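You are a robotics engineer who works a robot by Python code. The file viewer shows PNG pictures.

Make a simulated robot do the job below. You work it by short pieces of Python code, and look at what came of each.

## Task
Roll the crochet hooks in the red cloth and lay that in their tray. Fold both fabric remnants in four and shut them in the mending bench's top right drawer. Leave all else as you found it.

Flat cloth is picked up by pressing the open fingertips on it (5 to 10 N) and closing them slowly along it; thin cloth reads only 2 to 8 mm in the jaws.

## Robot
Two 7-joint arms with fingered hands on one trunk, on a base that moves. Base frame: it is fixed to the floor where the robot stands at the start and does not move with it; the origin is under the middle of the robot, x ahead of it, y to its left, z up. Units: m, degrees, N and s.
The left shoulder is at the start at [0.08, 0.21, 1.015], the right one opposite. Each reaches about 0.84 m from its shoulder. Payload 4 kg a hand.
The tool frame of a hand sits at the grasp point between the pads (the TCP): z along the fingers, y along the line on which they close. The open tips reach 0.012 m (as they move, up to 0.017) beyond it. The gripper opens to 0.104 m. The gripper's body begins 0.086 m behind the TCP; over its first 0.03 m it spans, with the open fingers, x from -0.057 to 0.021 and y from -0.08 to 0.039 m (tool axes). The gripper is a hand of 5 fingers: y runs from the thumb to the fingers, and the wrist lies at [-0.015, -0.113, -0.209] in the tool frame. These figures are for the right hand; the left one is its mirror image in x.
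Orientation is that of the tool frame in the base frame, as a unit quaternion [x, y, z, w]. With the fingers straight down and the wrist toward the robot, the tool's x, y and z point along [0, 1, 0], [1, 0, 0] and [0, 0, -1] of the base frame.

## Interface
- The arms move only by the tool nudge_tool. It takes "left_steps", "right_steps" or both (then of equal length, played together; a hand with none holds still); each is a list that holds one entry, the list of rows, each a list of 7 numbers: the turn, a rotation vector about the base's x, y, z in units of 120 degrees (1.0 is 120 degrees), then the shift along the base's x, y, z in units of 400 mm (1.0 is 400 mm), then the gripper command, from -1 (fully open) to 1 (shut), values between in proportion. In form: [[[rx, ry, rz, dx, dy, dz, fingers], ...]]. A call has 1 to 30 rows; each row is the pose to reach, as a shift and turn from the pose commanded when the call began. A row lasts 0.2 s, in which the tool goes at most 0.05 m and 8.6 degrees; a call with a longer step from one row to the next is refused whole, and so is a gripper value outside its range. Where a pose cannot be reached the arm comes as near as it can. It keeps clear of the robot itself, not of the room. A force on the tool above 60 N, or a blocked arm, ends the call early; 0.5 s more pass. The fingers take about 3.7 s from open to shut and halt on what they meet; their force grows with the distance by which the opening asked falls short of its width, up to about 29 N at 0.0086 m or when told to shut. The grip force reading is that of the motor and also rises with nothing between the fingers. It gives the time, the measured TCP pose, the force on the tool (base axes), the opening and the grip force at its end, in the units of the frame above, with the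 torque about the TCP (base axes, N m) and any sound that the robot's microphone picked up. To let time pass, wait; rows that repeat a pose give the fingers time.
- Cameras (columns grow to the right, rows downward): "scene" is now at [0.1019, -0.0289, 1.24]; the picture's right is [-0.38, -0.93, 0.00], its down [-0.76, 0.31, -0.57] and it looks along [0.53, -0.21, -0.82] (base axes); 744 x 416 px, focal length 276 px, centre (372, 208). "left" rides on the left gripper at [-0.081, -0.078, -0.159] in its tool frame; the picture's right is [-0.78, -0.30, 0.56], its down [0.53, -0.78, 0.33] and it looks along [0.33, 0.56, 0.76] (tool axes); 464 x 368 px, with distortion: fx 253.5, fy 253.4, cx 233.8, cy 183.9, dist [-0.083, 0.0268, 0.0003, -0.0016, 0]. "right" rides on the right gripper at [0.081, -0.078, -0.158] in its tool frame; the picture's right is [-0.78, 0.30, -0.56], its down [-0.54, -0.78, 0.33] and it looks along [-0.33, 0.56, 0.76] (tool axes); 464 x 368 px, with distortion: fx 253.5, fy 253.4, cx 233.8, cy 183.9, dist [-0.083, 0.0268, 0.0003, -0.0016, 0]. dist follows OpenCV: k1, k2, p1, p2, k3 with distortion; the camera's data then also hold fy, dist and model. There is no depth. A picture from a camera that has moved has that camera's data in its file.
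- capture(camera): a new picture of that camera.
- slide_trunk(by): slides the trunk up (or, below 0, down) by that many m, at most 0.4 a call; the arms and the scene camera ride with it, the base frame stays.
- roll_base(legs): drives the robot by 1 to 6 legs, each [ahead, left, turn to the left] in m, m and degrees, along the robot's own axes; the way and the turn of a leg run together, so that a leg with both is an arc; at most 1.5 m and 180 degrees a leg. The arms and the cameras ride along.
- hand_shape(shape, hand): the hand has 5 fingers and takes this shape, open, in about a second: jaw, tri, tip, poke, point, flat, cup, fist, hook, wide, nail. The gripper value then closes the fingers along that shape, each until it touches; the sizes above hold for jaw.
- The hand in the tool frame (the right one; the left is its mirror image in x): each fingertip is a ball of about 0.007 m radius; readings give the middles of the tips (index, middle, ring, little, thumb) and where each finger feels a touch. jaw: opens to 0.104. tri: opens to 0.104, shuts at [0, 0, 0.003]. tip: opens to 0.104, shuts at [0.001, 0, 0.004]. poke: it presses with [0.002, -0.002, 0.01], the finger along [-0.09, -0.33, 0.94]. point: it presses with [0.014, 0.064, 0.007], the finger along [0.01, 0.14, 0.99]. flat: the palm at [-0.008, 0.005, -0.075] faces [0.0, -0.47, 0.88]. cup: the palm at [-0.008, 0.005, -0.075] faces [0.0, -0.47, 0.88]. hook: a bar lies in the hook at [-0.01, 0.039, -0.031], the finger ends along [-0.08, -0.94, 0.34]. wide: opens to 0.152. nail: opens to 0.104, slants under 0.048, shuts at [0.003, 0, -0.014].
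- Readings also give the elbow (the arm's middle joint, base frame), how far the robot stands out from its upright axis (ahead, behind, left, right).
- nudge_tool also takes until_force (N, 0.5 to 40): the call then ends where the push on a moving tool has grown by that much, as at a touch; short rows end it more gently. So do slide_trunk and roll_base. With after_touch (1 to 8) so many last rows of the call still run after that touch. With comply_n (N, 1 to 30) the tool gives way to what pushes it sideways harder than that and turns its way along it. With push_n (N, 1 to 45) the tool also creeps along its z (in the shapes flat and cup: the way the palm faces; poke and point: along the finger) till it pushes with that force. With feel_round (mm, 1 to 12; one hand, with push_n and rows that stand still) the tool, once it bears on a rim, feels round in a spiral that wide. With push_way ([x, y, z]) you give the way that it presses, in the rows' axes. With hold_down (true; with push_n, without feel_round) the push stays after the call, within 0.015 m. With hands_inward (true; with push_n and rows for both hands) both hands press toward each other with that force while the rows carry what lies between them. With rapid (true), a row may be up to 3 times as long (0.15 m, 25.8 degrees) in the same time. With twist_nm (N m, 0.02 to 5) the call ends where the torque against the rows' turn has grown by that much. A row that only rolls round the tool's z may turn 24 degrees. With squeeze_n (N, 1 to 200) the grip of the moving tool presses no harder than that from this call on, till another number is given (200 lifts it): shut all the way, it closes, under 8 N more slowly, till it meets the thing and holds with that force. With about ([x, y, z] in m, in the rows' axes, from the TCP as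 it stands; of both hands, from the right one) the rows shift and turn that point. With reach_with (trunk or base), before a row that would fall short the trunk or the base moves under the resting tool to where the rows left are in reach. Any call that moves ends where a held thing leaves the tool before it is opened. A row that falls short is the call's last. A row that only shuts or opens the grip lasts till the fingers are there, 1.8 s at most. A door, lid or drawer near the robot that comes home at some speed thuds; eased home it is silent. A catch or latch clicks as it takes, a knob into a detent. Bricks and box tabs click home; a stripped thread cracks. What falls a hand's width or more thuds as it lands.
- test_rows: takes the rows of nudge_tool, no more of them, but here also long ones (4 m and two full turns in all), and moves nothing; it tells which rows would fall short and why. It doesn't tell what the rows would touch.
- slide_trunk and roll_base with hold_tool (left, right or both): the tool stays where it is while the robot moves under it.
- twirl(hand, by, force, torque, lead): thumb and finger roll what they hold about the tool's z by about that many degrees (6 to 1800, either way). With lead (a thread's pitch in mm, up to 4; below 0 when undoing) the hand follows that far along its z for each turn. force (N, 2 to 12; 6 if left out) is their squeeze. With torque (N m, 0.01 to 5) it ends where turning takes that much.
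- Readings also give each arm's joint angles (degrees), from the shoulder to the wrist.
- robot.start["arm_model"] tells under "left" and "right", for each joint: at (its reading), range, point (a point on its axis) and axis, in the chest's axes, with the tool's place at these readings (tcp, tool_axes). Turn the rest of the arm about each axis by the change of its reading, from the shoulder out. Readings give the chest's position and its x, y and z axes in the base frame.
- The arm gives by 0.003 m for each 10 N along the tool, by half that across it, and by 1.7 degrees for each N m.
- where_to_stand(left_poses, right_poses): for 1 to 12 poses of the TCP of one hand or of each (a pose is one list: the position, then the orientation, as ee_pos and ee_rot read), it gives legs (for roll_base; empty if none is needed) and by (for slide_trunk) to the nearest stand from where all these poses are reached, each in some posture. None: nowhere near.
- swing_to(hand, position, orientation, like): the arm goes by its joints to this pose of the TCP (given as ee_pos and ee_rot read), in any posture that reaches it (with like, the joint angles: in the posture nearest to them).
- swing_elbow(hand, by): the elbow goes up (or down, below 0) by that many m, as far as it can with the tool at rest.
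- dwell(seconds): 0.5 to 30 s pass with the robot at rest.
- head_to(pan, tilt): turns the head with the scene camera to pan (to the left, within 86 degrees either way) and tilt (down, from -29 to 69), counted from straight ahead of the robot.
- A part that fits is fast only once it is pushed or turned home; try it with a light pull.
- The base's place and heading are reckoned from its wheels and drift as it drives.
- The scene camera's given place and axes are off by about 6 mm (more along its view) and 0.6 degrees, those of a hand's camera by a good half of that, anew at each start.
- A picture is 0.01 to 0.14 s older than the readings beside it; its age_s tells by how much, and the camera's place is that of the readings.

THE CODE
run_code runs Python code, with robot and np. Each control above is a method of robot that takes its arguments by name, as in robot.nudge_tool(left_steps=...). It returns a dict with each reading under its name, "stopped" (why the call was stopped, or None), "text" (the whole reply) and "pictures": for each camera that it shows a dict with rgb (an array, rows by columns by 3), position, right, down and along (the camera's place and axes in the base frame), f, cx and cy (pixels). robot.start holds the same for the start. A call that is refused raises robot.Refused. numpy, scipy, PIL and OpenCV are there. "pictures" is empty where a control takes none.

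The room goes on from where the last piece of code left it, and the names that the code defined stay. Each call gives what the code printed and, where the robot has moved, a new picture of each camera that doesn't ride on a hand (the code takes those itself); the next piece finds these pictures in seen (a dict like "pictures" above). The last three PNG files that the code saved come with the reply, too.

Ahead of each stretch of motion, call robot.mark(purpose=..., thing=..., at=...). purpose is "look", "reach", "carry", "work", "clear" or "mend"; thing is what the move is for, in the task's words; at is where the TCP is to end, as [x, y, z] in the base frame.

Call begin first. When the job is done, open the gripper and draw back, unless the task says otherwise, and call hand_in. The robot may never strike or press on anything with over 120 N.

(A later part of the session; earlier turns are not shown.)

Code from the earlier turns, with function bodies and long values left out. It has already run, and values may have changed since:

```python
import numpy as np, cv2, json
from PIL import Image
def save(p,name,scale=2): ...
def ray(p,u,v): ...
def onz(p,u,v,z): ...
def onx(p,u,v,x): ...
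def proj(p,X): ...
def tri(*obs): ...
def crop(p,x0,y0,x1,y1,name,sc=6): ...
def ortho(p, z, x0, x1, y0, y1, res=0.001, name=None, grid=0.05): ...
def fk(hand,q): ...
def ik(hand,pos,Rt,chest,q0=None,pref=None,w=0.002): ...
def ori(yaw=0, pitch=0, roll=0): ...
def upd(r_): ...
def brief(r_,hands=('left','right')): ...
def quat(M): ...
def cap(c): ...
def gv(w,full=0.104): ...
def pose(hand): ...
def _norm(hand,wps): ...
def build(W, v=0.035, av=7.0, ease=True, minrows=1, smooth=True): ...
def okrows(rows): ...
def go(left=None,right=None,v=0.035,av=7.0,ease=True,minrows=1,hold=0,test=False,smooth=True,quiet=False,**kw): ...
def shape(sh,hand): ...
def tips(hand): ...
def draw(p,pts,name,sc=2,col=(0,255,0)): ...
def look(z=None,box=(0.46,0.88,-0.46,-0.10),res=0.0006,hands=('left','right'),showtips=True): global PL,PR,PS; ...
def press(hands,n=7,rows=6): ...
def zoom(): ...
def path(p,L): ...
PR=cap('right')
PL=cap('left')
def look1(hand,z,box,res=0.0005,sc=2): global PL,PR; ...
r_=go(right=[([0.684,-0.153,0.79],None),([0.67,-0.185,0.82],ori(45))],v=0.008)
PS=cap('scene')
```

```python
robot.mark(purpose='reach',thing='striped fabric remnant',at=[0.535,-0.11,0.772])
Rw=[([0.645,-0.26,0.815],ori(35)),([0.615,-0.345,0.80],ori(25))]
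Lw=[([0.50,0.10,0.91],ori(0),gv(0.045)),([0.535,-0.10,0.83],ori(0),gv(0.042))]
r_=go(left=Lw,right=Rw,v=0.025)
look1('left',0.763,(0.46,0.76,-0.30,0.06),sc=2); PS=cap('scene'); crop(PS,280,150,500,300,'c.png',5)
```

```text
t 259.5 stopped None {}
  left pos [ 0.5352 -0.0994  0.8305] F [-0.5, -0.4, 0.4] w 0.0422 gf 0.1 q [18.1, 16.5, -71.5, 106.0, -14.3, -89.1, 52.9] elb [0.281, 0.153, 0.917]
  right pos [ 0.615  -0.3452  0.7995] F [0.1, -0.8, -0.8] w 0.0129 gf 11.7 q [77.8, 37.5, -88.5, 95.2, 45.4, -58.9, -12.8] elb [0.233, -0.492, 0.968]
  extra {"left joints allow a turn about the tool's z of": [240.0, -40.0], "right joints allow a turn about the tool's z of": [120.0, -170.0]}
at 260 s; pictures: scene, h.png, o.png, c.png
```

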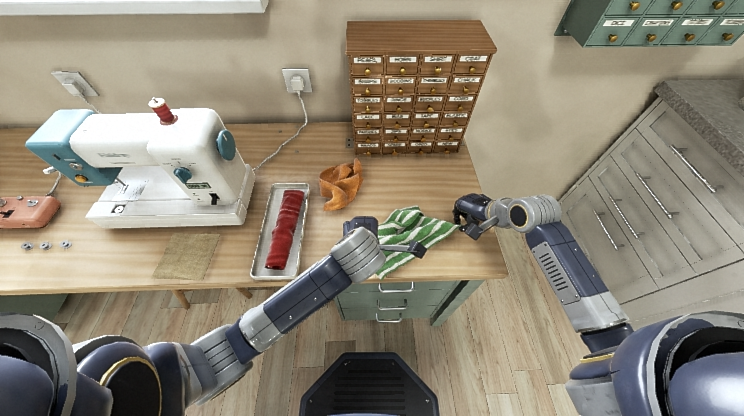

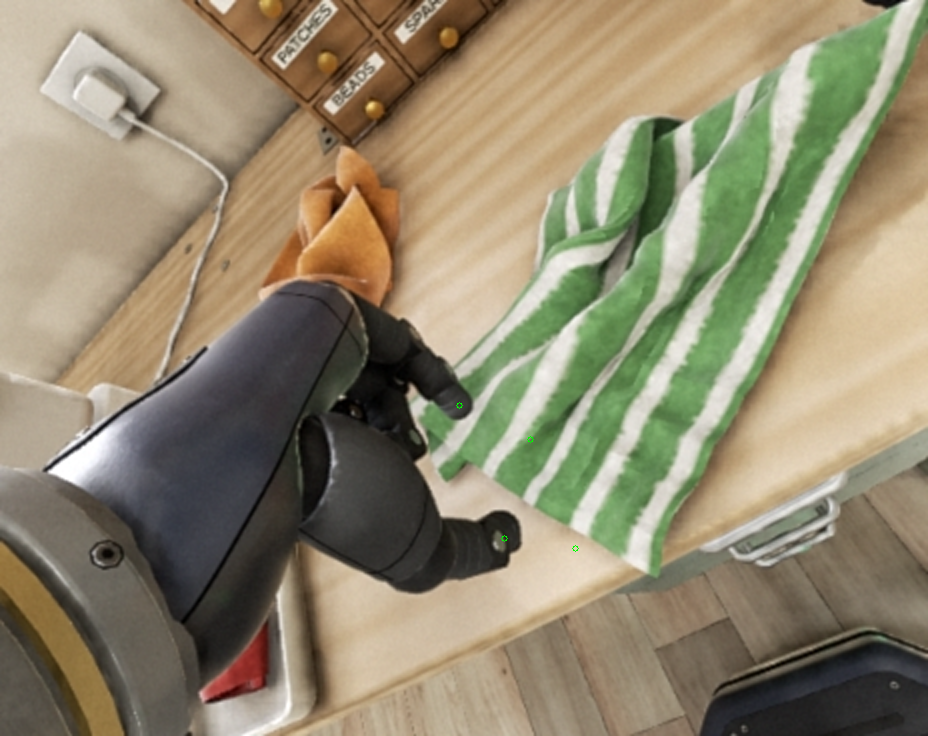

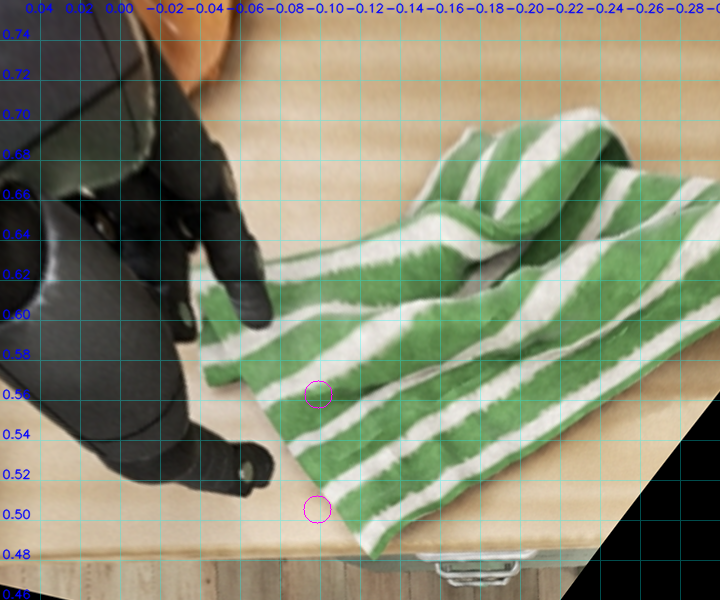

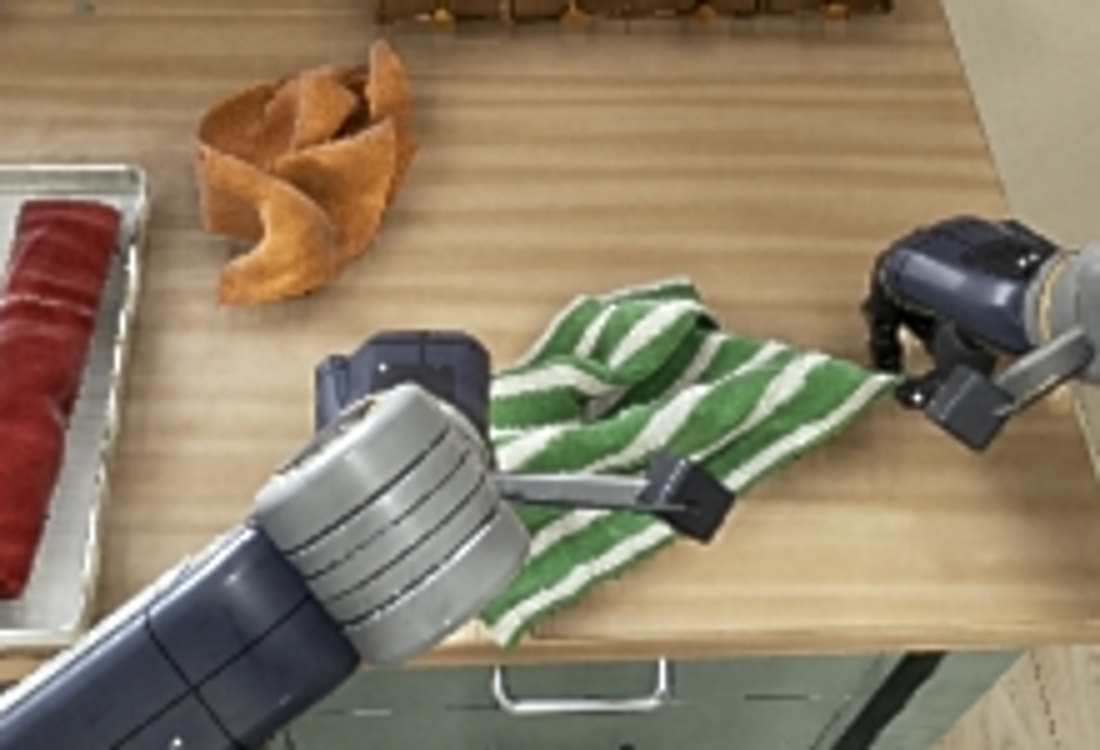

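```python
r_=go(left=[([0.519,-0.131,0.80],ori(-8,0),gv(0.040)),([0.519,-0.131,0.776],None,gv(0.040))],v=[0.012,0.008])
robot.mark(purpose='work',thing='striped fabric remnant',at=[0.55,-0.13,1.05])
r_=press(['left'],6,5)
r_=go(left=[(None,None,gv(0.012))],minrows=8,ease=False,hold=0,push_n=6,squeeze_n=12); print(r_['left_fingertips'])
look1('left',0.763,(0.46,0.76,-0.30,0.06),sc=3)
```

```text
t 261.6 stopped None {}
  left pos [ 0.5182 -0.1311  0.776 ] F [0.0, -0.2, 1.4] w 0.0388 gf 0.2 q [21.9, 10.9, -78.0, 98.5, -17.4, -76.3, 50.5] elb [0.254, 0.148, 0.911]
  extra {"left joints allow a turn about the tool's z of": [230.0, -60.0]}
t 263.1 stopped None {}
  left pos [ 0.5189 -0.1311  0.7723] F [-0.1, 0.1, 6.0] w 0.0398 gf 0.1 q [22.4, 10.4, -78.1, 97.9, -17.9, -75.3, 50.4] elb [0.251, 0.148, 0.911]
  extra {'left_mean force': [-0.49, -0.18, 3.64], 'right_mean force': [0.58, -0.78, 0.02], "left joints allow a turn about the tool's z of": [230.0, -70.0]}
t 267.2 stopped None {}
  left pos [ 0.5188 -0.1318  0.7705] F [-3.0, -0.1, 6.9] w 0.0119 gf 3.9 q [22.4, 10.2, -78.0, 97.5, -18.0, -74.8, 50.4] elb [0.25, 0.147, 0.911]
  extra {'left_mean force': [-1.23, -0.02, 5.9], 'right_mean force': [0.73, -1.38, -0.5], "left joints allow a turn about the tool's z of": [230.0, -70.0]}
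[[-0.0017, 0.0076, 0.0019], [0.0078, -0.0025, -0.059], [0.0246, -0.004, -0.0648], [0.0364, -0.0059, -0.0696], [-0.0007, -0.0073, 0.0013]]
at 267 s; pictures: scene, h.png, o.png
```

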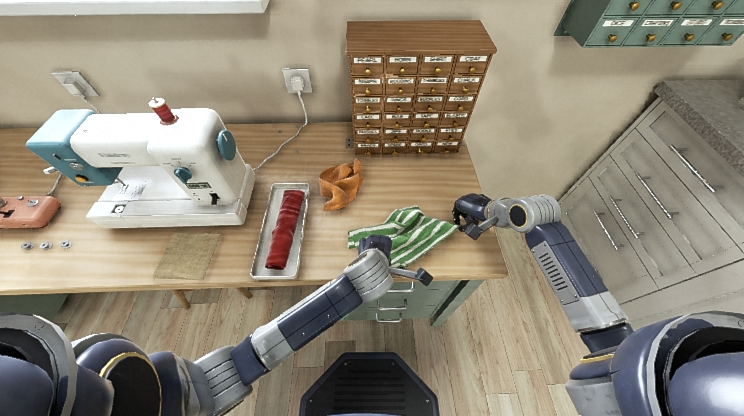

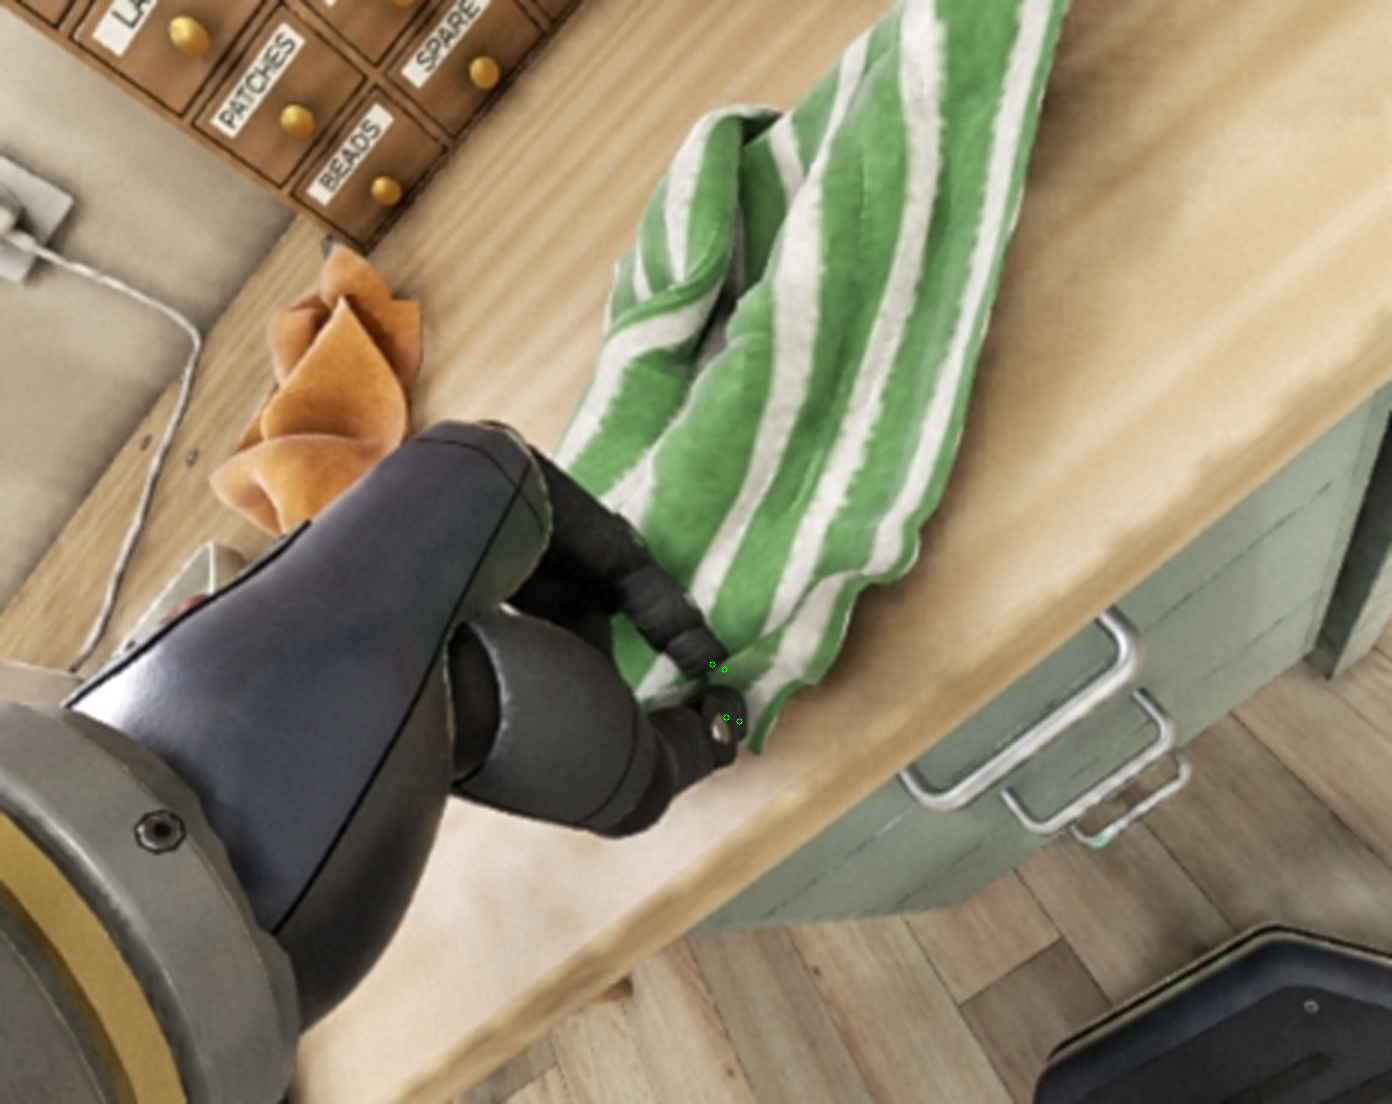

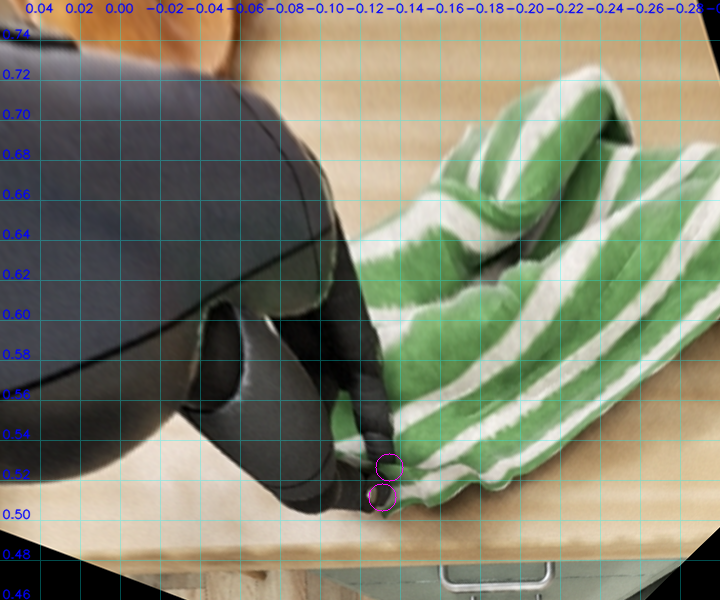

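```python
r_=go(left=[(None,None,1.0)],minrows=2,ease=False,hold=1,push_n=5,squeeze_n=12)
Lw=[([0.522,-0.132,0.80],None),([0.55,-0.128,0.90],ori(-20,5))]
Rw=[([0.612,-0.345,0.82],None),([0.58,-0.355,0.90],ori(25,5))]
r_=go(left=Lw,right=Rw,v=[0.01,0.02])
def both(name='h.png'):
    global PL,PR,PS
    PL=cap('left');PR=cap('right');PS=cap('scene')
    Image.fromarray(np.hstack([cv2.resize(p['rgb'],None,fx=2,fy=2,interpolation=cv2.INTER_CUBIC) for p in (PL,PR)])).save(name)
both(); crop(PS,280,130,540,330,'c.png',5)
```

```text
t 268.3 stopped None {}
  left pos [ 0.5185 -0.1318  0.771 ] F [-0.9, -0.7, 5.0] w 0.0085 gf 11.6 q [22.4, 10.2, -78.0, 97.7, -18.1, -75.0, 50.4] elb [0.25, 0.147, 0.91]
  extra {'left_mean force': [-1.22, -0.24, 5.69], 'right_mean force': [0.66, -1.78, -0.66], "left joints allow a turn about the tool's z of": [230.0, -70.0]}
t 270.9 stopped None {}
  left pos [ 0.5501 -0.1277  0.8985] F [-0.5, 0.4, -1.1] w 0.0085 gf 11.9 q [16.6, 27.4, -68.9, 112.2, 1.1, -87.2, 38.7] elb [0.3331, 0.166, 0.936]
  right pos [ 0.5806 -0.3552  0.9002] F [-0.3, 0.2, -1.8] w 0.0129 gf 12.1 q [87.4, 42.0, -84.9, 113.4, 51.8, -68.9, -9.3] elb [0.203, -0.51, 0.982]
  extra {"left joints allow a turn about the tool's z of": [230.0, -50.0], "right joints allow a turn about the tool's z of": [90.0, -190.0]}
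at 271 s; pictures: scene, h.png, c.png
```

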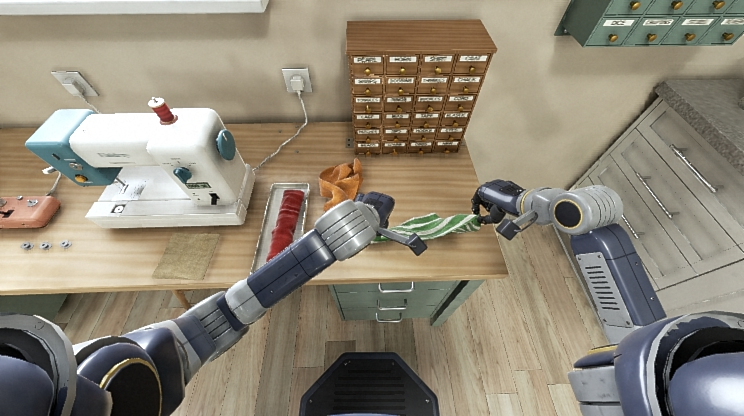

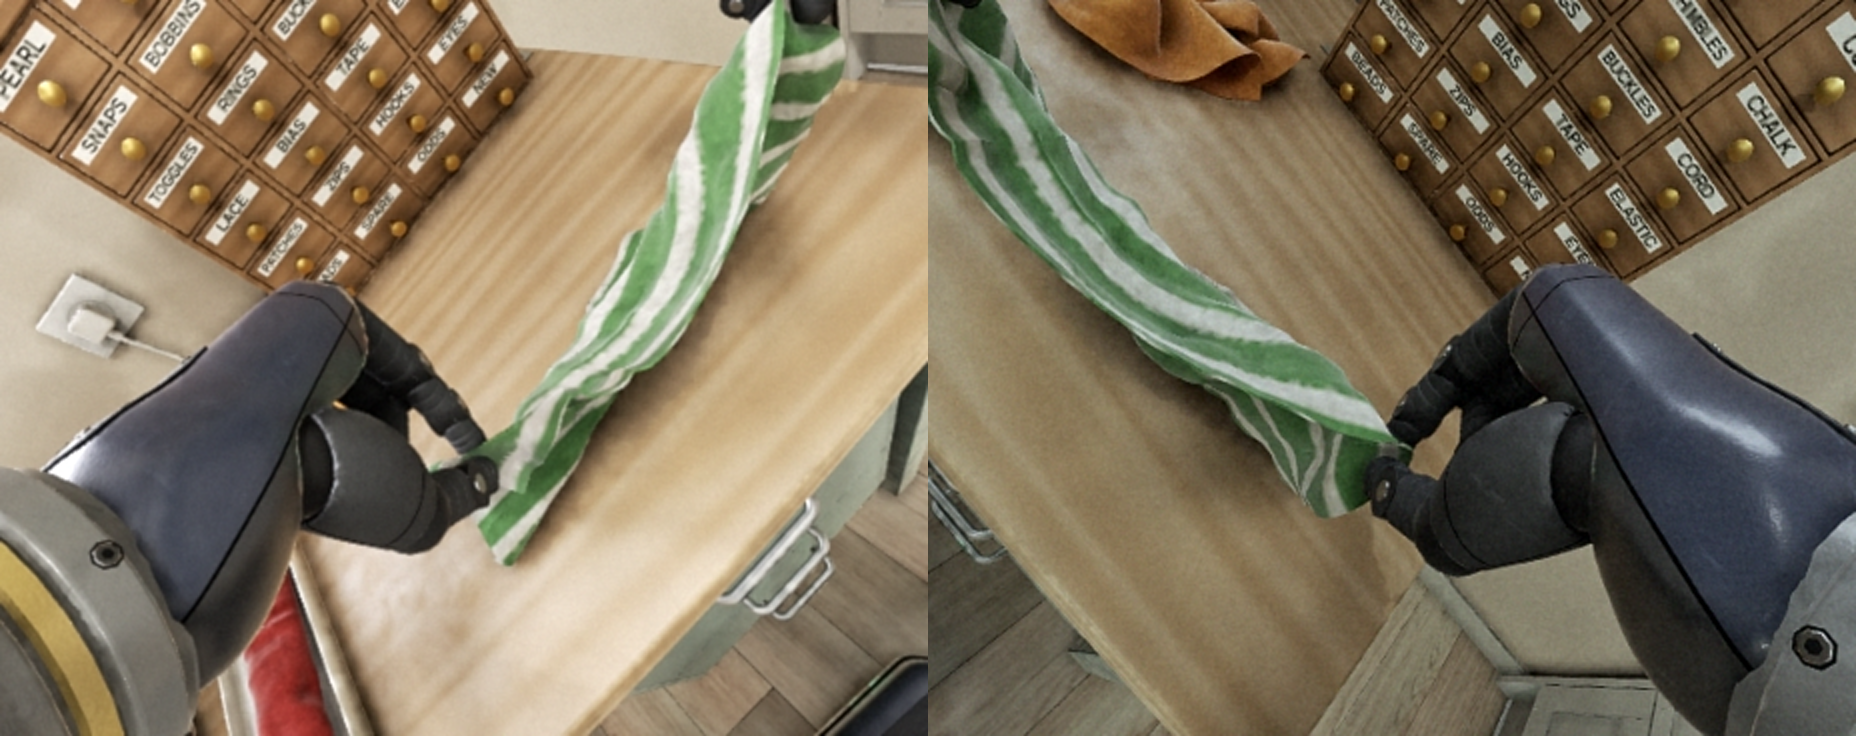

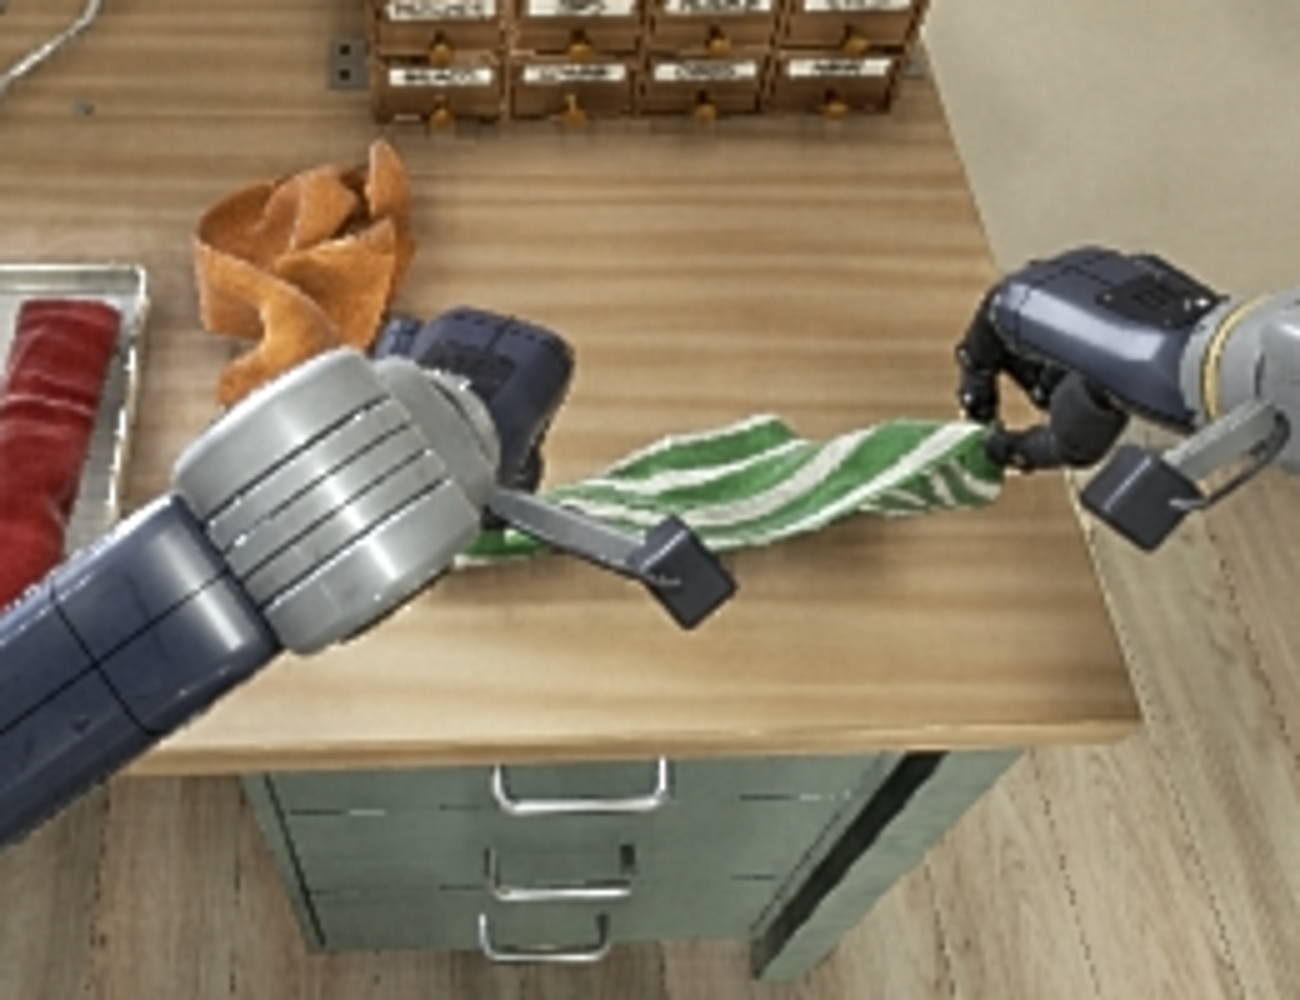

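```python
Lw=[([0.58,-0.122,1.00],ori(-20,15)),([0.60,-0.120,1.075],ori(-20,20))]
Rw=[([0.59,-0.360,1.00],ori(25,15)),([0.60,-0.364,1.075],ori(25,20))]
go(left=Lw,right=Rw,test=True)
r_=go(left=Lw,right=Rw,v=0.025,hold=3)
both(); crop(PS,300,110,600,330,'c.png',4)
```

```text
every row is in reach
left fingertips at the last pose, as now bent (base frame): [[0.608, -0.124, 1.075], [0.581, -0.104, 1.129], [0.584, -0.088, 1.134], [0.585, -0.075, 1.14], [0.594, -0.119, 1.07]]
right fingertips at the last pose, as now bent (base frame): [[0.605, -0.359, 1.076], [0.583, -0.38, 1.128], [0.586, -0.398, 1.135], [0.588, -0.41, 1.138], [0.594, -0.365, 1.071]]
t 273.7 stopped None {}
  left pos [ 0.6001 -0.1203  1.0743] F [0.0, -0.3, 0.4] w 0.0085 gf 12.0 q [7.7, 51.4, -51.7, 118.4, 12.5, -98.4, 39.0] elb [0.435, 0.157, 1.01]
  right pos [ 0.6    -0.3636  1.0748] F [-0.3, -2.2, -1.2] w 0.0126 gf 12.5 q [80.1, 57.2, -59.1, 118.8, 72.4, -72.4, -2.3] elb [0.239, -0.555, 1.0351]
  extra {'left_mean force': [0.25, -0.56, 0.48], 'right_mean force': [-0.24, -2.02, -1.11], "left joints allow a turn about the tool's z of": [230.0, -30.0], "right joints allow a turn about the tool's z of": [130.0, -170.0]}
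at 275 s; pictures: scene, h.png, c.png
```

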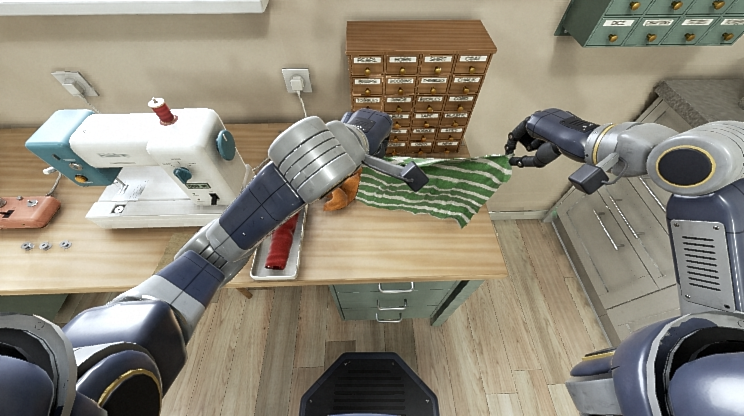

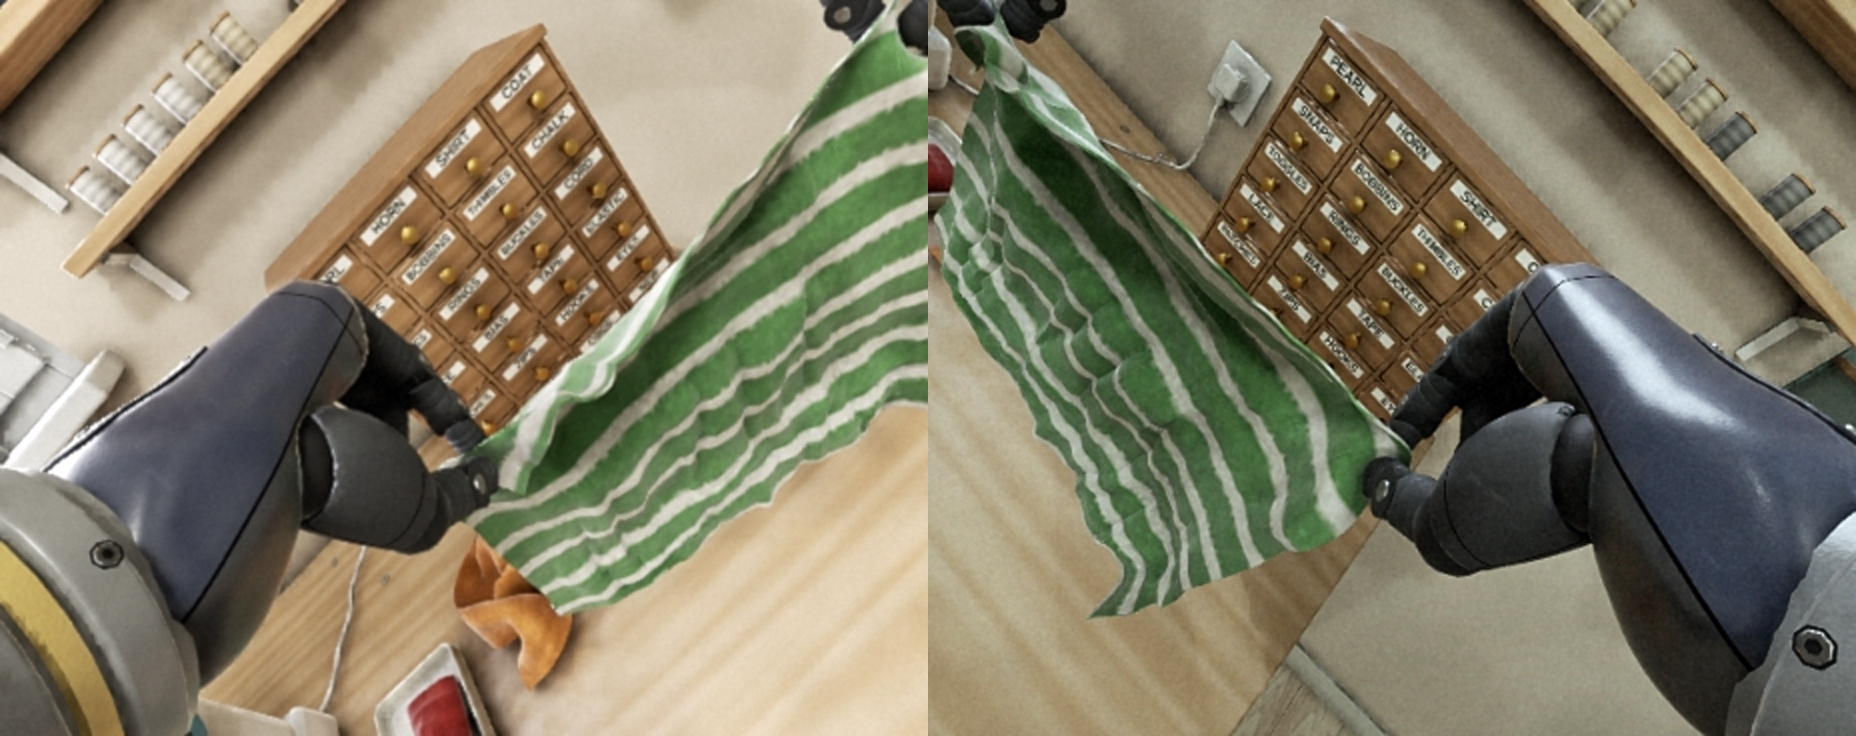

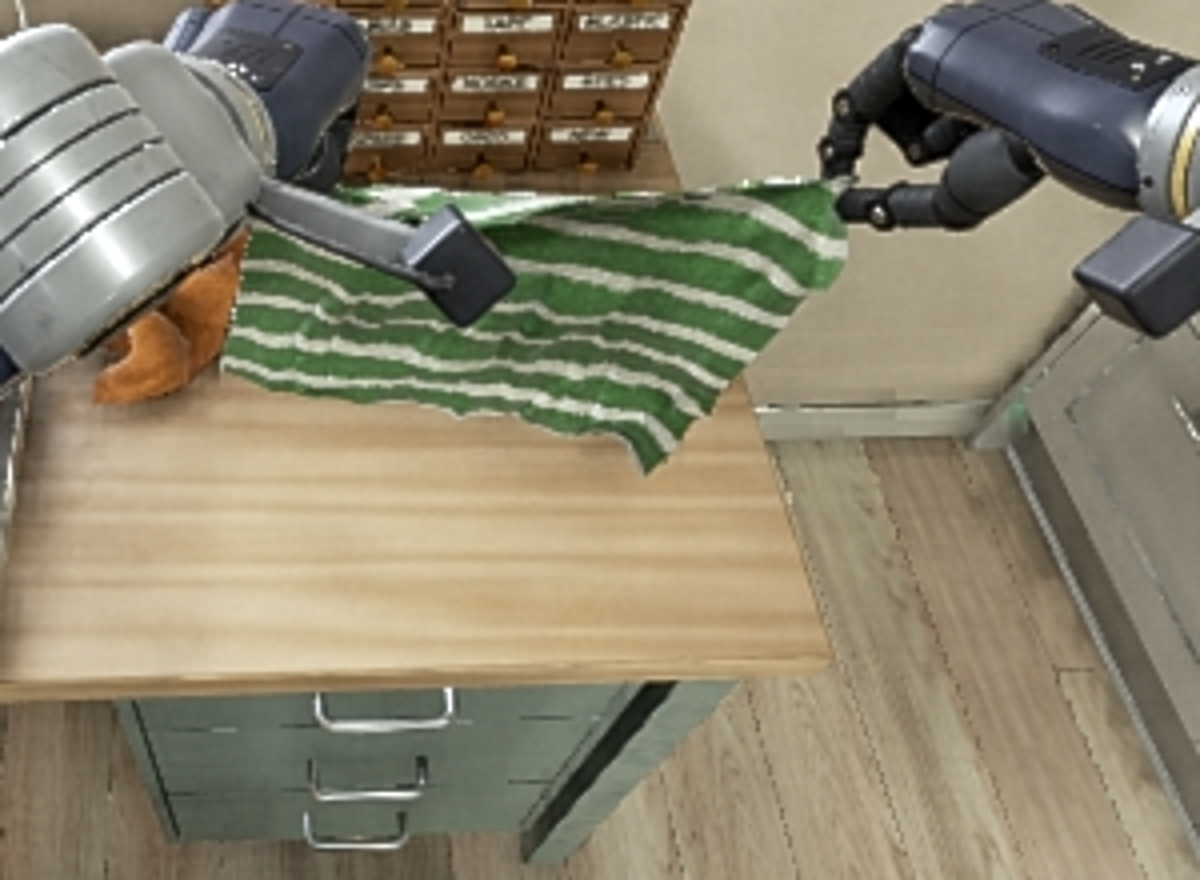

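```python
print('BR',tri((PR,80.5,308.5),(PS,462,228.3)))
print('BL',tri((PL,279,306),(PS,355.3,202.8)))
print('side R',tri((PR,117,302),(PS,477.5,214)))
print('mid',tri((PL,386,252),(PR,54,218)))
```

```text
BR (array([ 0.5772, -0.321 ,  0.8521]), [0.00751952992882163, 0.007519529928821667])
BL (array([ 0.6672, -0.0539,  0.8515]), [0.004911384775016353, 0.0049113847750164785])
side R (array([ 0.59  , -0.3451,  0.8987]), [0.005312740583189967, 0.005312740583190208])
mid (array([ 0.6122, -0.2117,  0.8605]), [0.002444568488690427, 0.002444568488690538])
at 275 s; pictures: none, as the robot has not moved
```

```python
Lw=[([0.555,-0.150,1.03],ori(-20,18)),([0.56,-0.157,0.985],None),([0.68,-0.160,0.950],ori(-20,15)),([0.785,-0.160,0.895],ori(-20,15))]
Rw=[([0.575,-0.394,1.03],ori(25,18)),([0.585,-0.401,0.985],None),([0.69,-0.404,0.950],ori(22,15)),([0.785,-0.404,0.895],ori(20,15))]
go(left=Lw,right=Rw,test=True)
r_=go(left=Lw,right=Rw,v=0.016,hold=1)
both(); ortho(PS,0.762,0.46,0.92,-0.48,0.0,0.0006,'o.png',grid=0.02)
```

```text
every row is in reach
left fingertips at the last pose, as now bent (base frame): [[0.793, -0.164, 0.895], [0.771, -0.145, 0.952], [0.774, -0.129, 0.957], [0.776, -0.117, 0.963], [0.779, -0.158, 0.892]]
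right fingertips at the last pose, as now bent (base frame): [[0.79, -0.4, 0.896], [0.772, -0.417, 0.95], [0.774, -0.435, 0.958], [0.775, -0.447, 0.961], [0.778, -0.405, 0.892]]
t 280.8 stopped None {}
  left pos [ 0.785  -0.1596  0.895 ] F [0.1, -0.1, -0.3] w 0.0085 gf 11.7 q [2.4, 52.0, -56.3, 64.9, 14.5, -51.8, 34.4] elb [0.441, 0.137, 1.013]
  right pos [ 0.7852 -0.4046  0.8953] F [-1.8, -2.2, 0.0] w 0.0126 gf 11.8 q [53.5, 53.4, -63.7, 69.3, 63.0, -47.3, -21.4] elb [0.339, -0.509, 1.021]
  extra {"left joints allow a turn about the tool's z of": [90.0, -90.0], "right joints allow a turn about the tool's z of": [160.0, -70.0]}
at 281 s; pictures: scene, h.png, o.png
```

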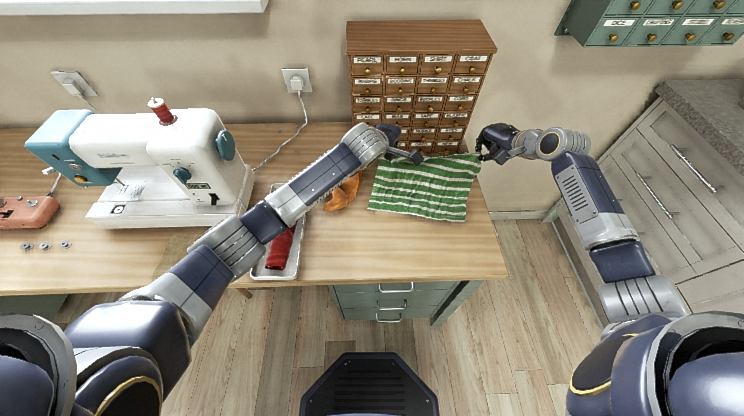

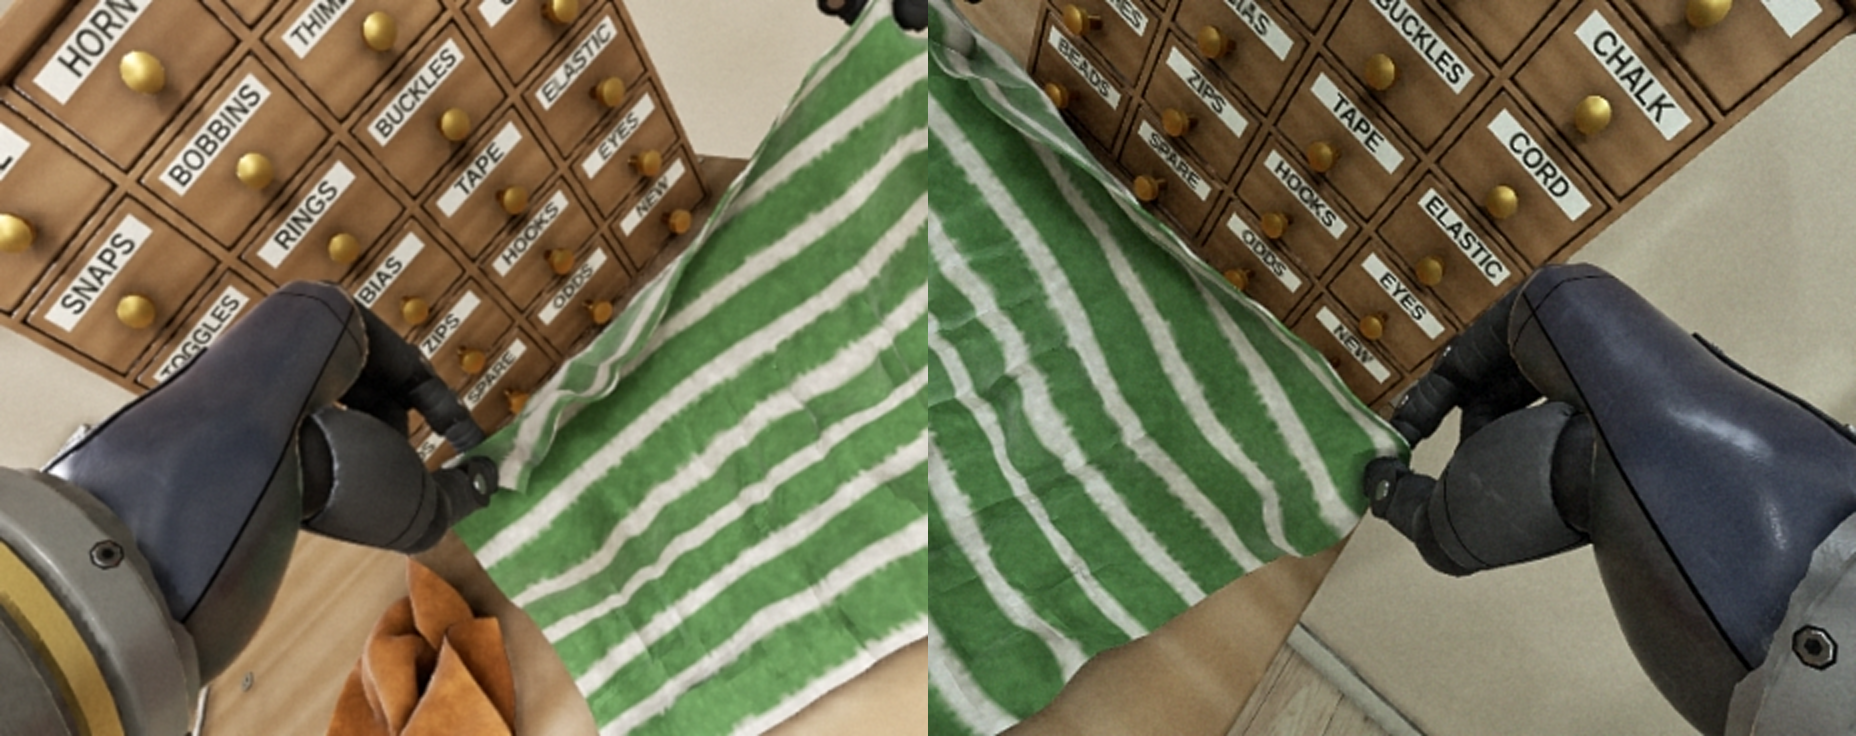

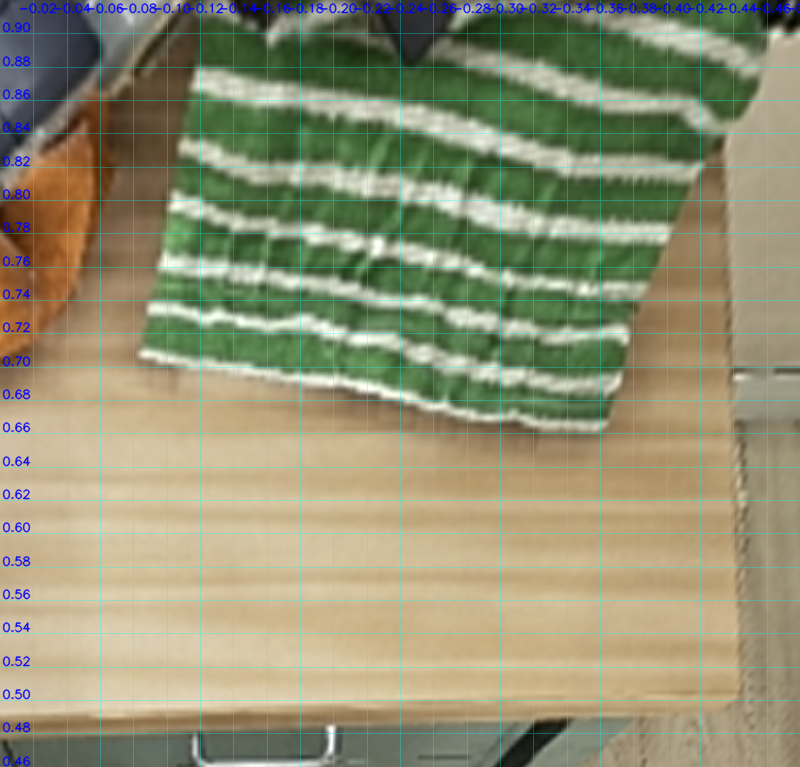

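```python
Lw=[([0.780,-0.140,0.852],ori(-24,12)),([0.745,-0.124,0.822],ori(-28,8)),([0.718,-0.118,0.797],ori(-30,5))]
Rw=[([0.750,-0.382,0.862],ori(18,12)),([0.703,-0.364,0.828],ori(16,10)),([0.668,-0.357,0.797],ori(15,10))]
r_=go(left=Lw,right=Rw,v=0.011,hold=1)
look(z=0.763,box=(0.60,0.88,-0.44,-0.04),res=0.0005)
```

```text
t 284.9 stopped None {}
  left pos [ 0.7182 -0.1182  0.7968] F [1.1, 1.3, 0.5] w 0.0085 gf 11.7 q [13.4, 42.0, -63.2, 68.7, 25.2, -49.7, 17.1] elb [0.397, 0.173, 0.977]
  right pos [ 0.6679 -0.3561  0.7969] F [-1.3, -1.5, 0.9] w 0.0126 gf 11.3 q [75.0, 30.0, -81.0, 89.8, 37.9, -47.8, -11.0] elb [0.232, -0.457, 0.945]
  extra {"left joints allow a turn about the tool's z of": [80.0, -110.0], "right joints allow a turn about the tool's z of": [190.0, -170.0]}
at 285 s; pictures: scene, h.png, o.png
```

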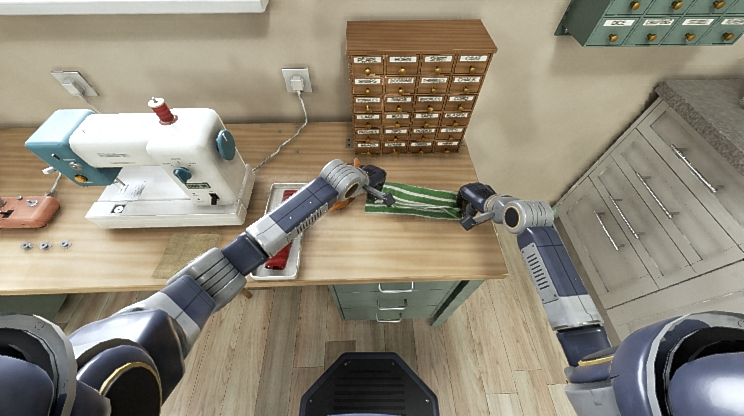

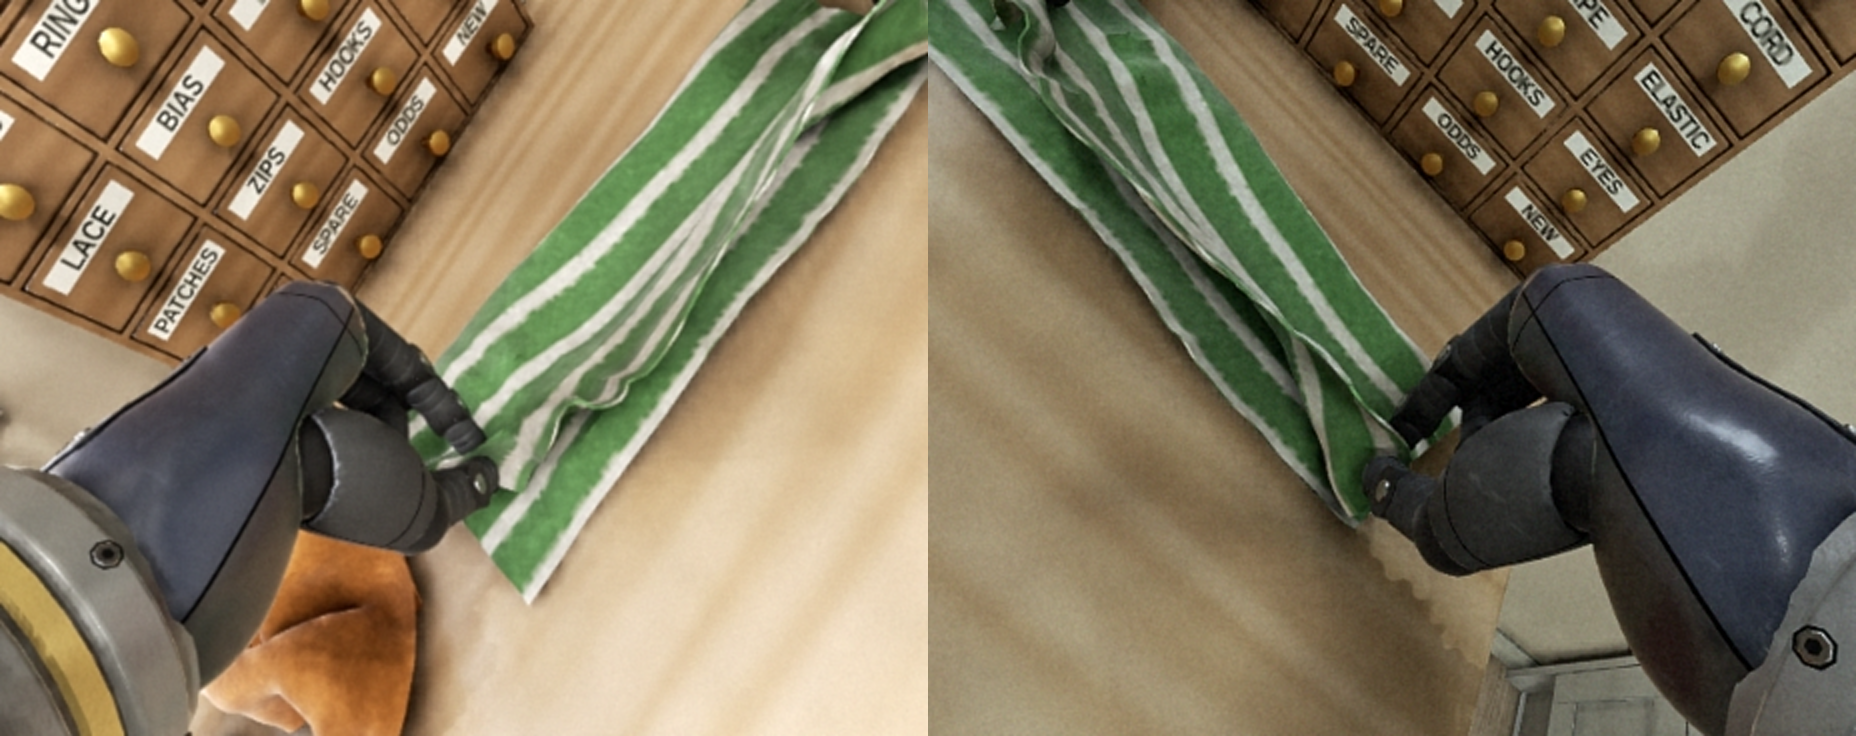

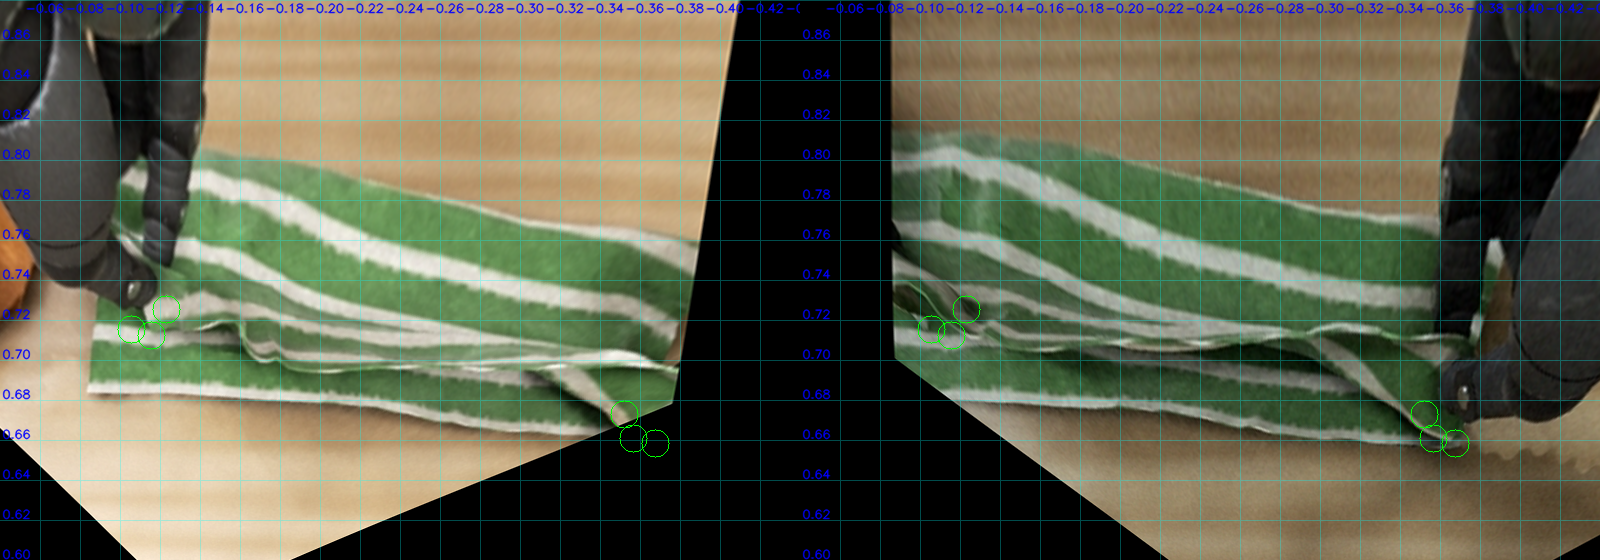

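```python
Lw=[([0.703,-0.113,0.788],ori(-28,15)),([0.699,-0.111,0.777],ori(-28,18))]
Rw=[([0.660,-0.355,0.788],ori(12,20)),([0.657,-0.354,0.777],ori(12,24))]
r_=go(left=Lw,right=Rw,v=0.005,av=3,hold=1)
look(z=0.765,box=(0.60,0.88,-0.44,-0.04),res=0.0005)
```

```text
t 287.4 stopped None {}
  left pos [ 0.6987 -0.1105  0.7776] F [-1.2, 0.3, 1.5] w 0.0085 gf 12.1 q [23.7, 27.2, -66.5, 76.0, 8.5, -34.6, 19.9] elb [0.324, 0.18, 0.936]
  right pos [ 0.6566 -0.3544  0.7765] F [0.2, -1.0, -0.9] w 0.0129 gf 11.8 q [100.0, 23.0, -103.3, 89.8, 41.4, -25.2, -21.9] elb [0.173, -0.426, 0.932]
  extra {"left joints allow a turn about the tool's z of": [30.0, -160.0], "right joints allow a turn about the tool's z of": [10.0, -10.0]}
at 287 s; pictures: scene, h.png, o.png
```

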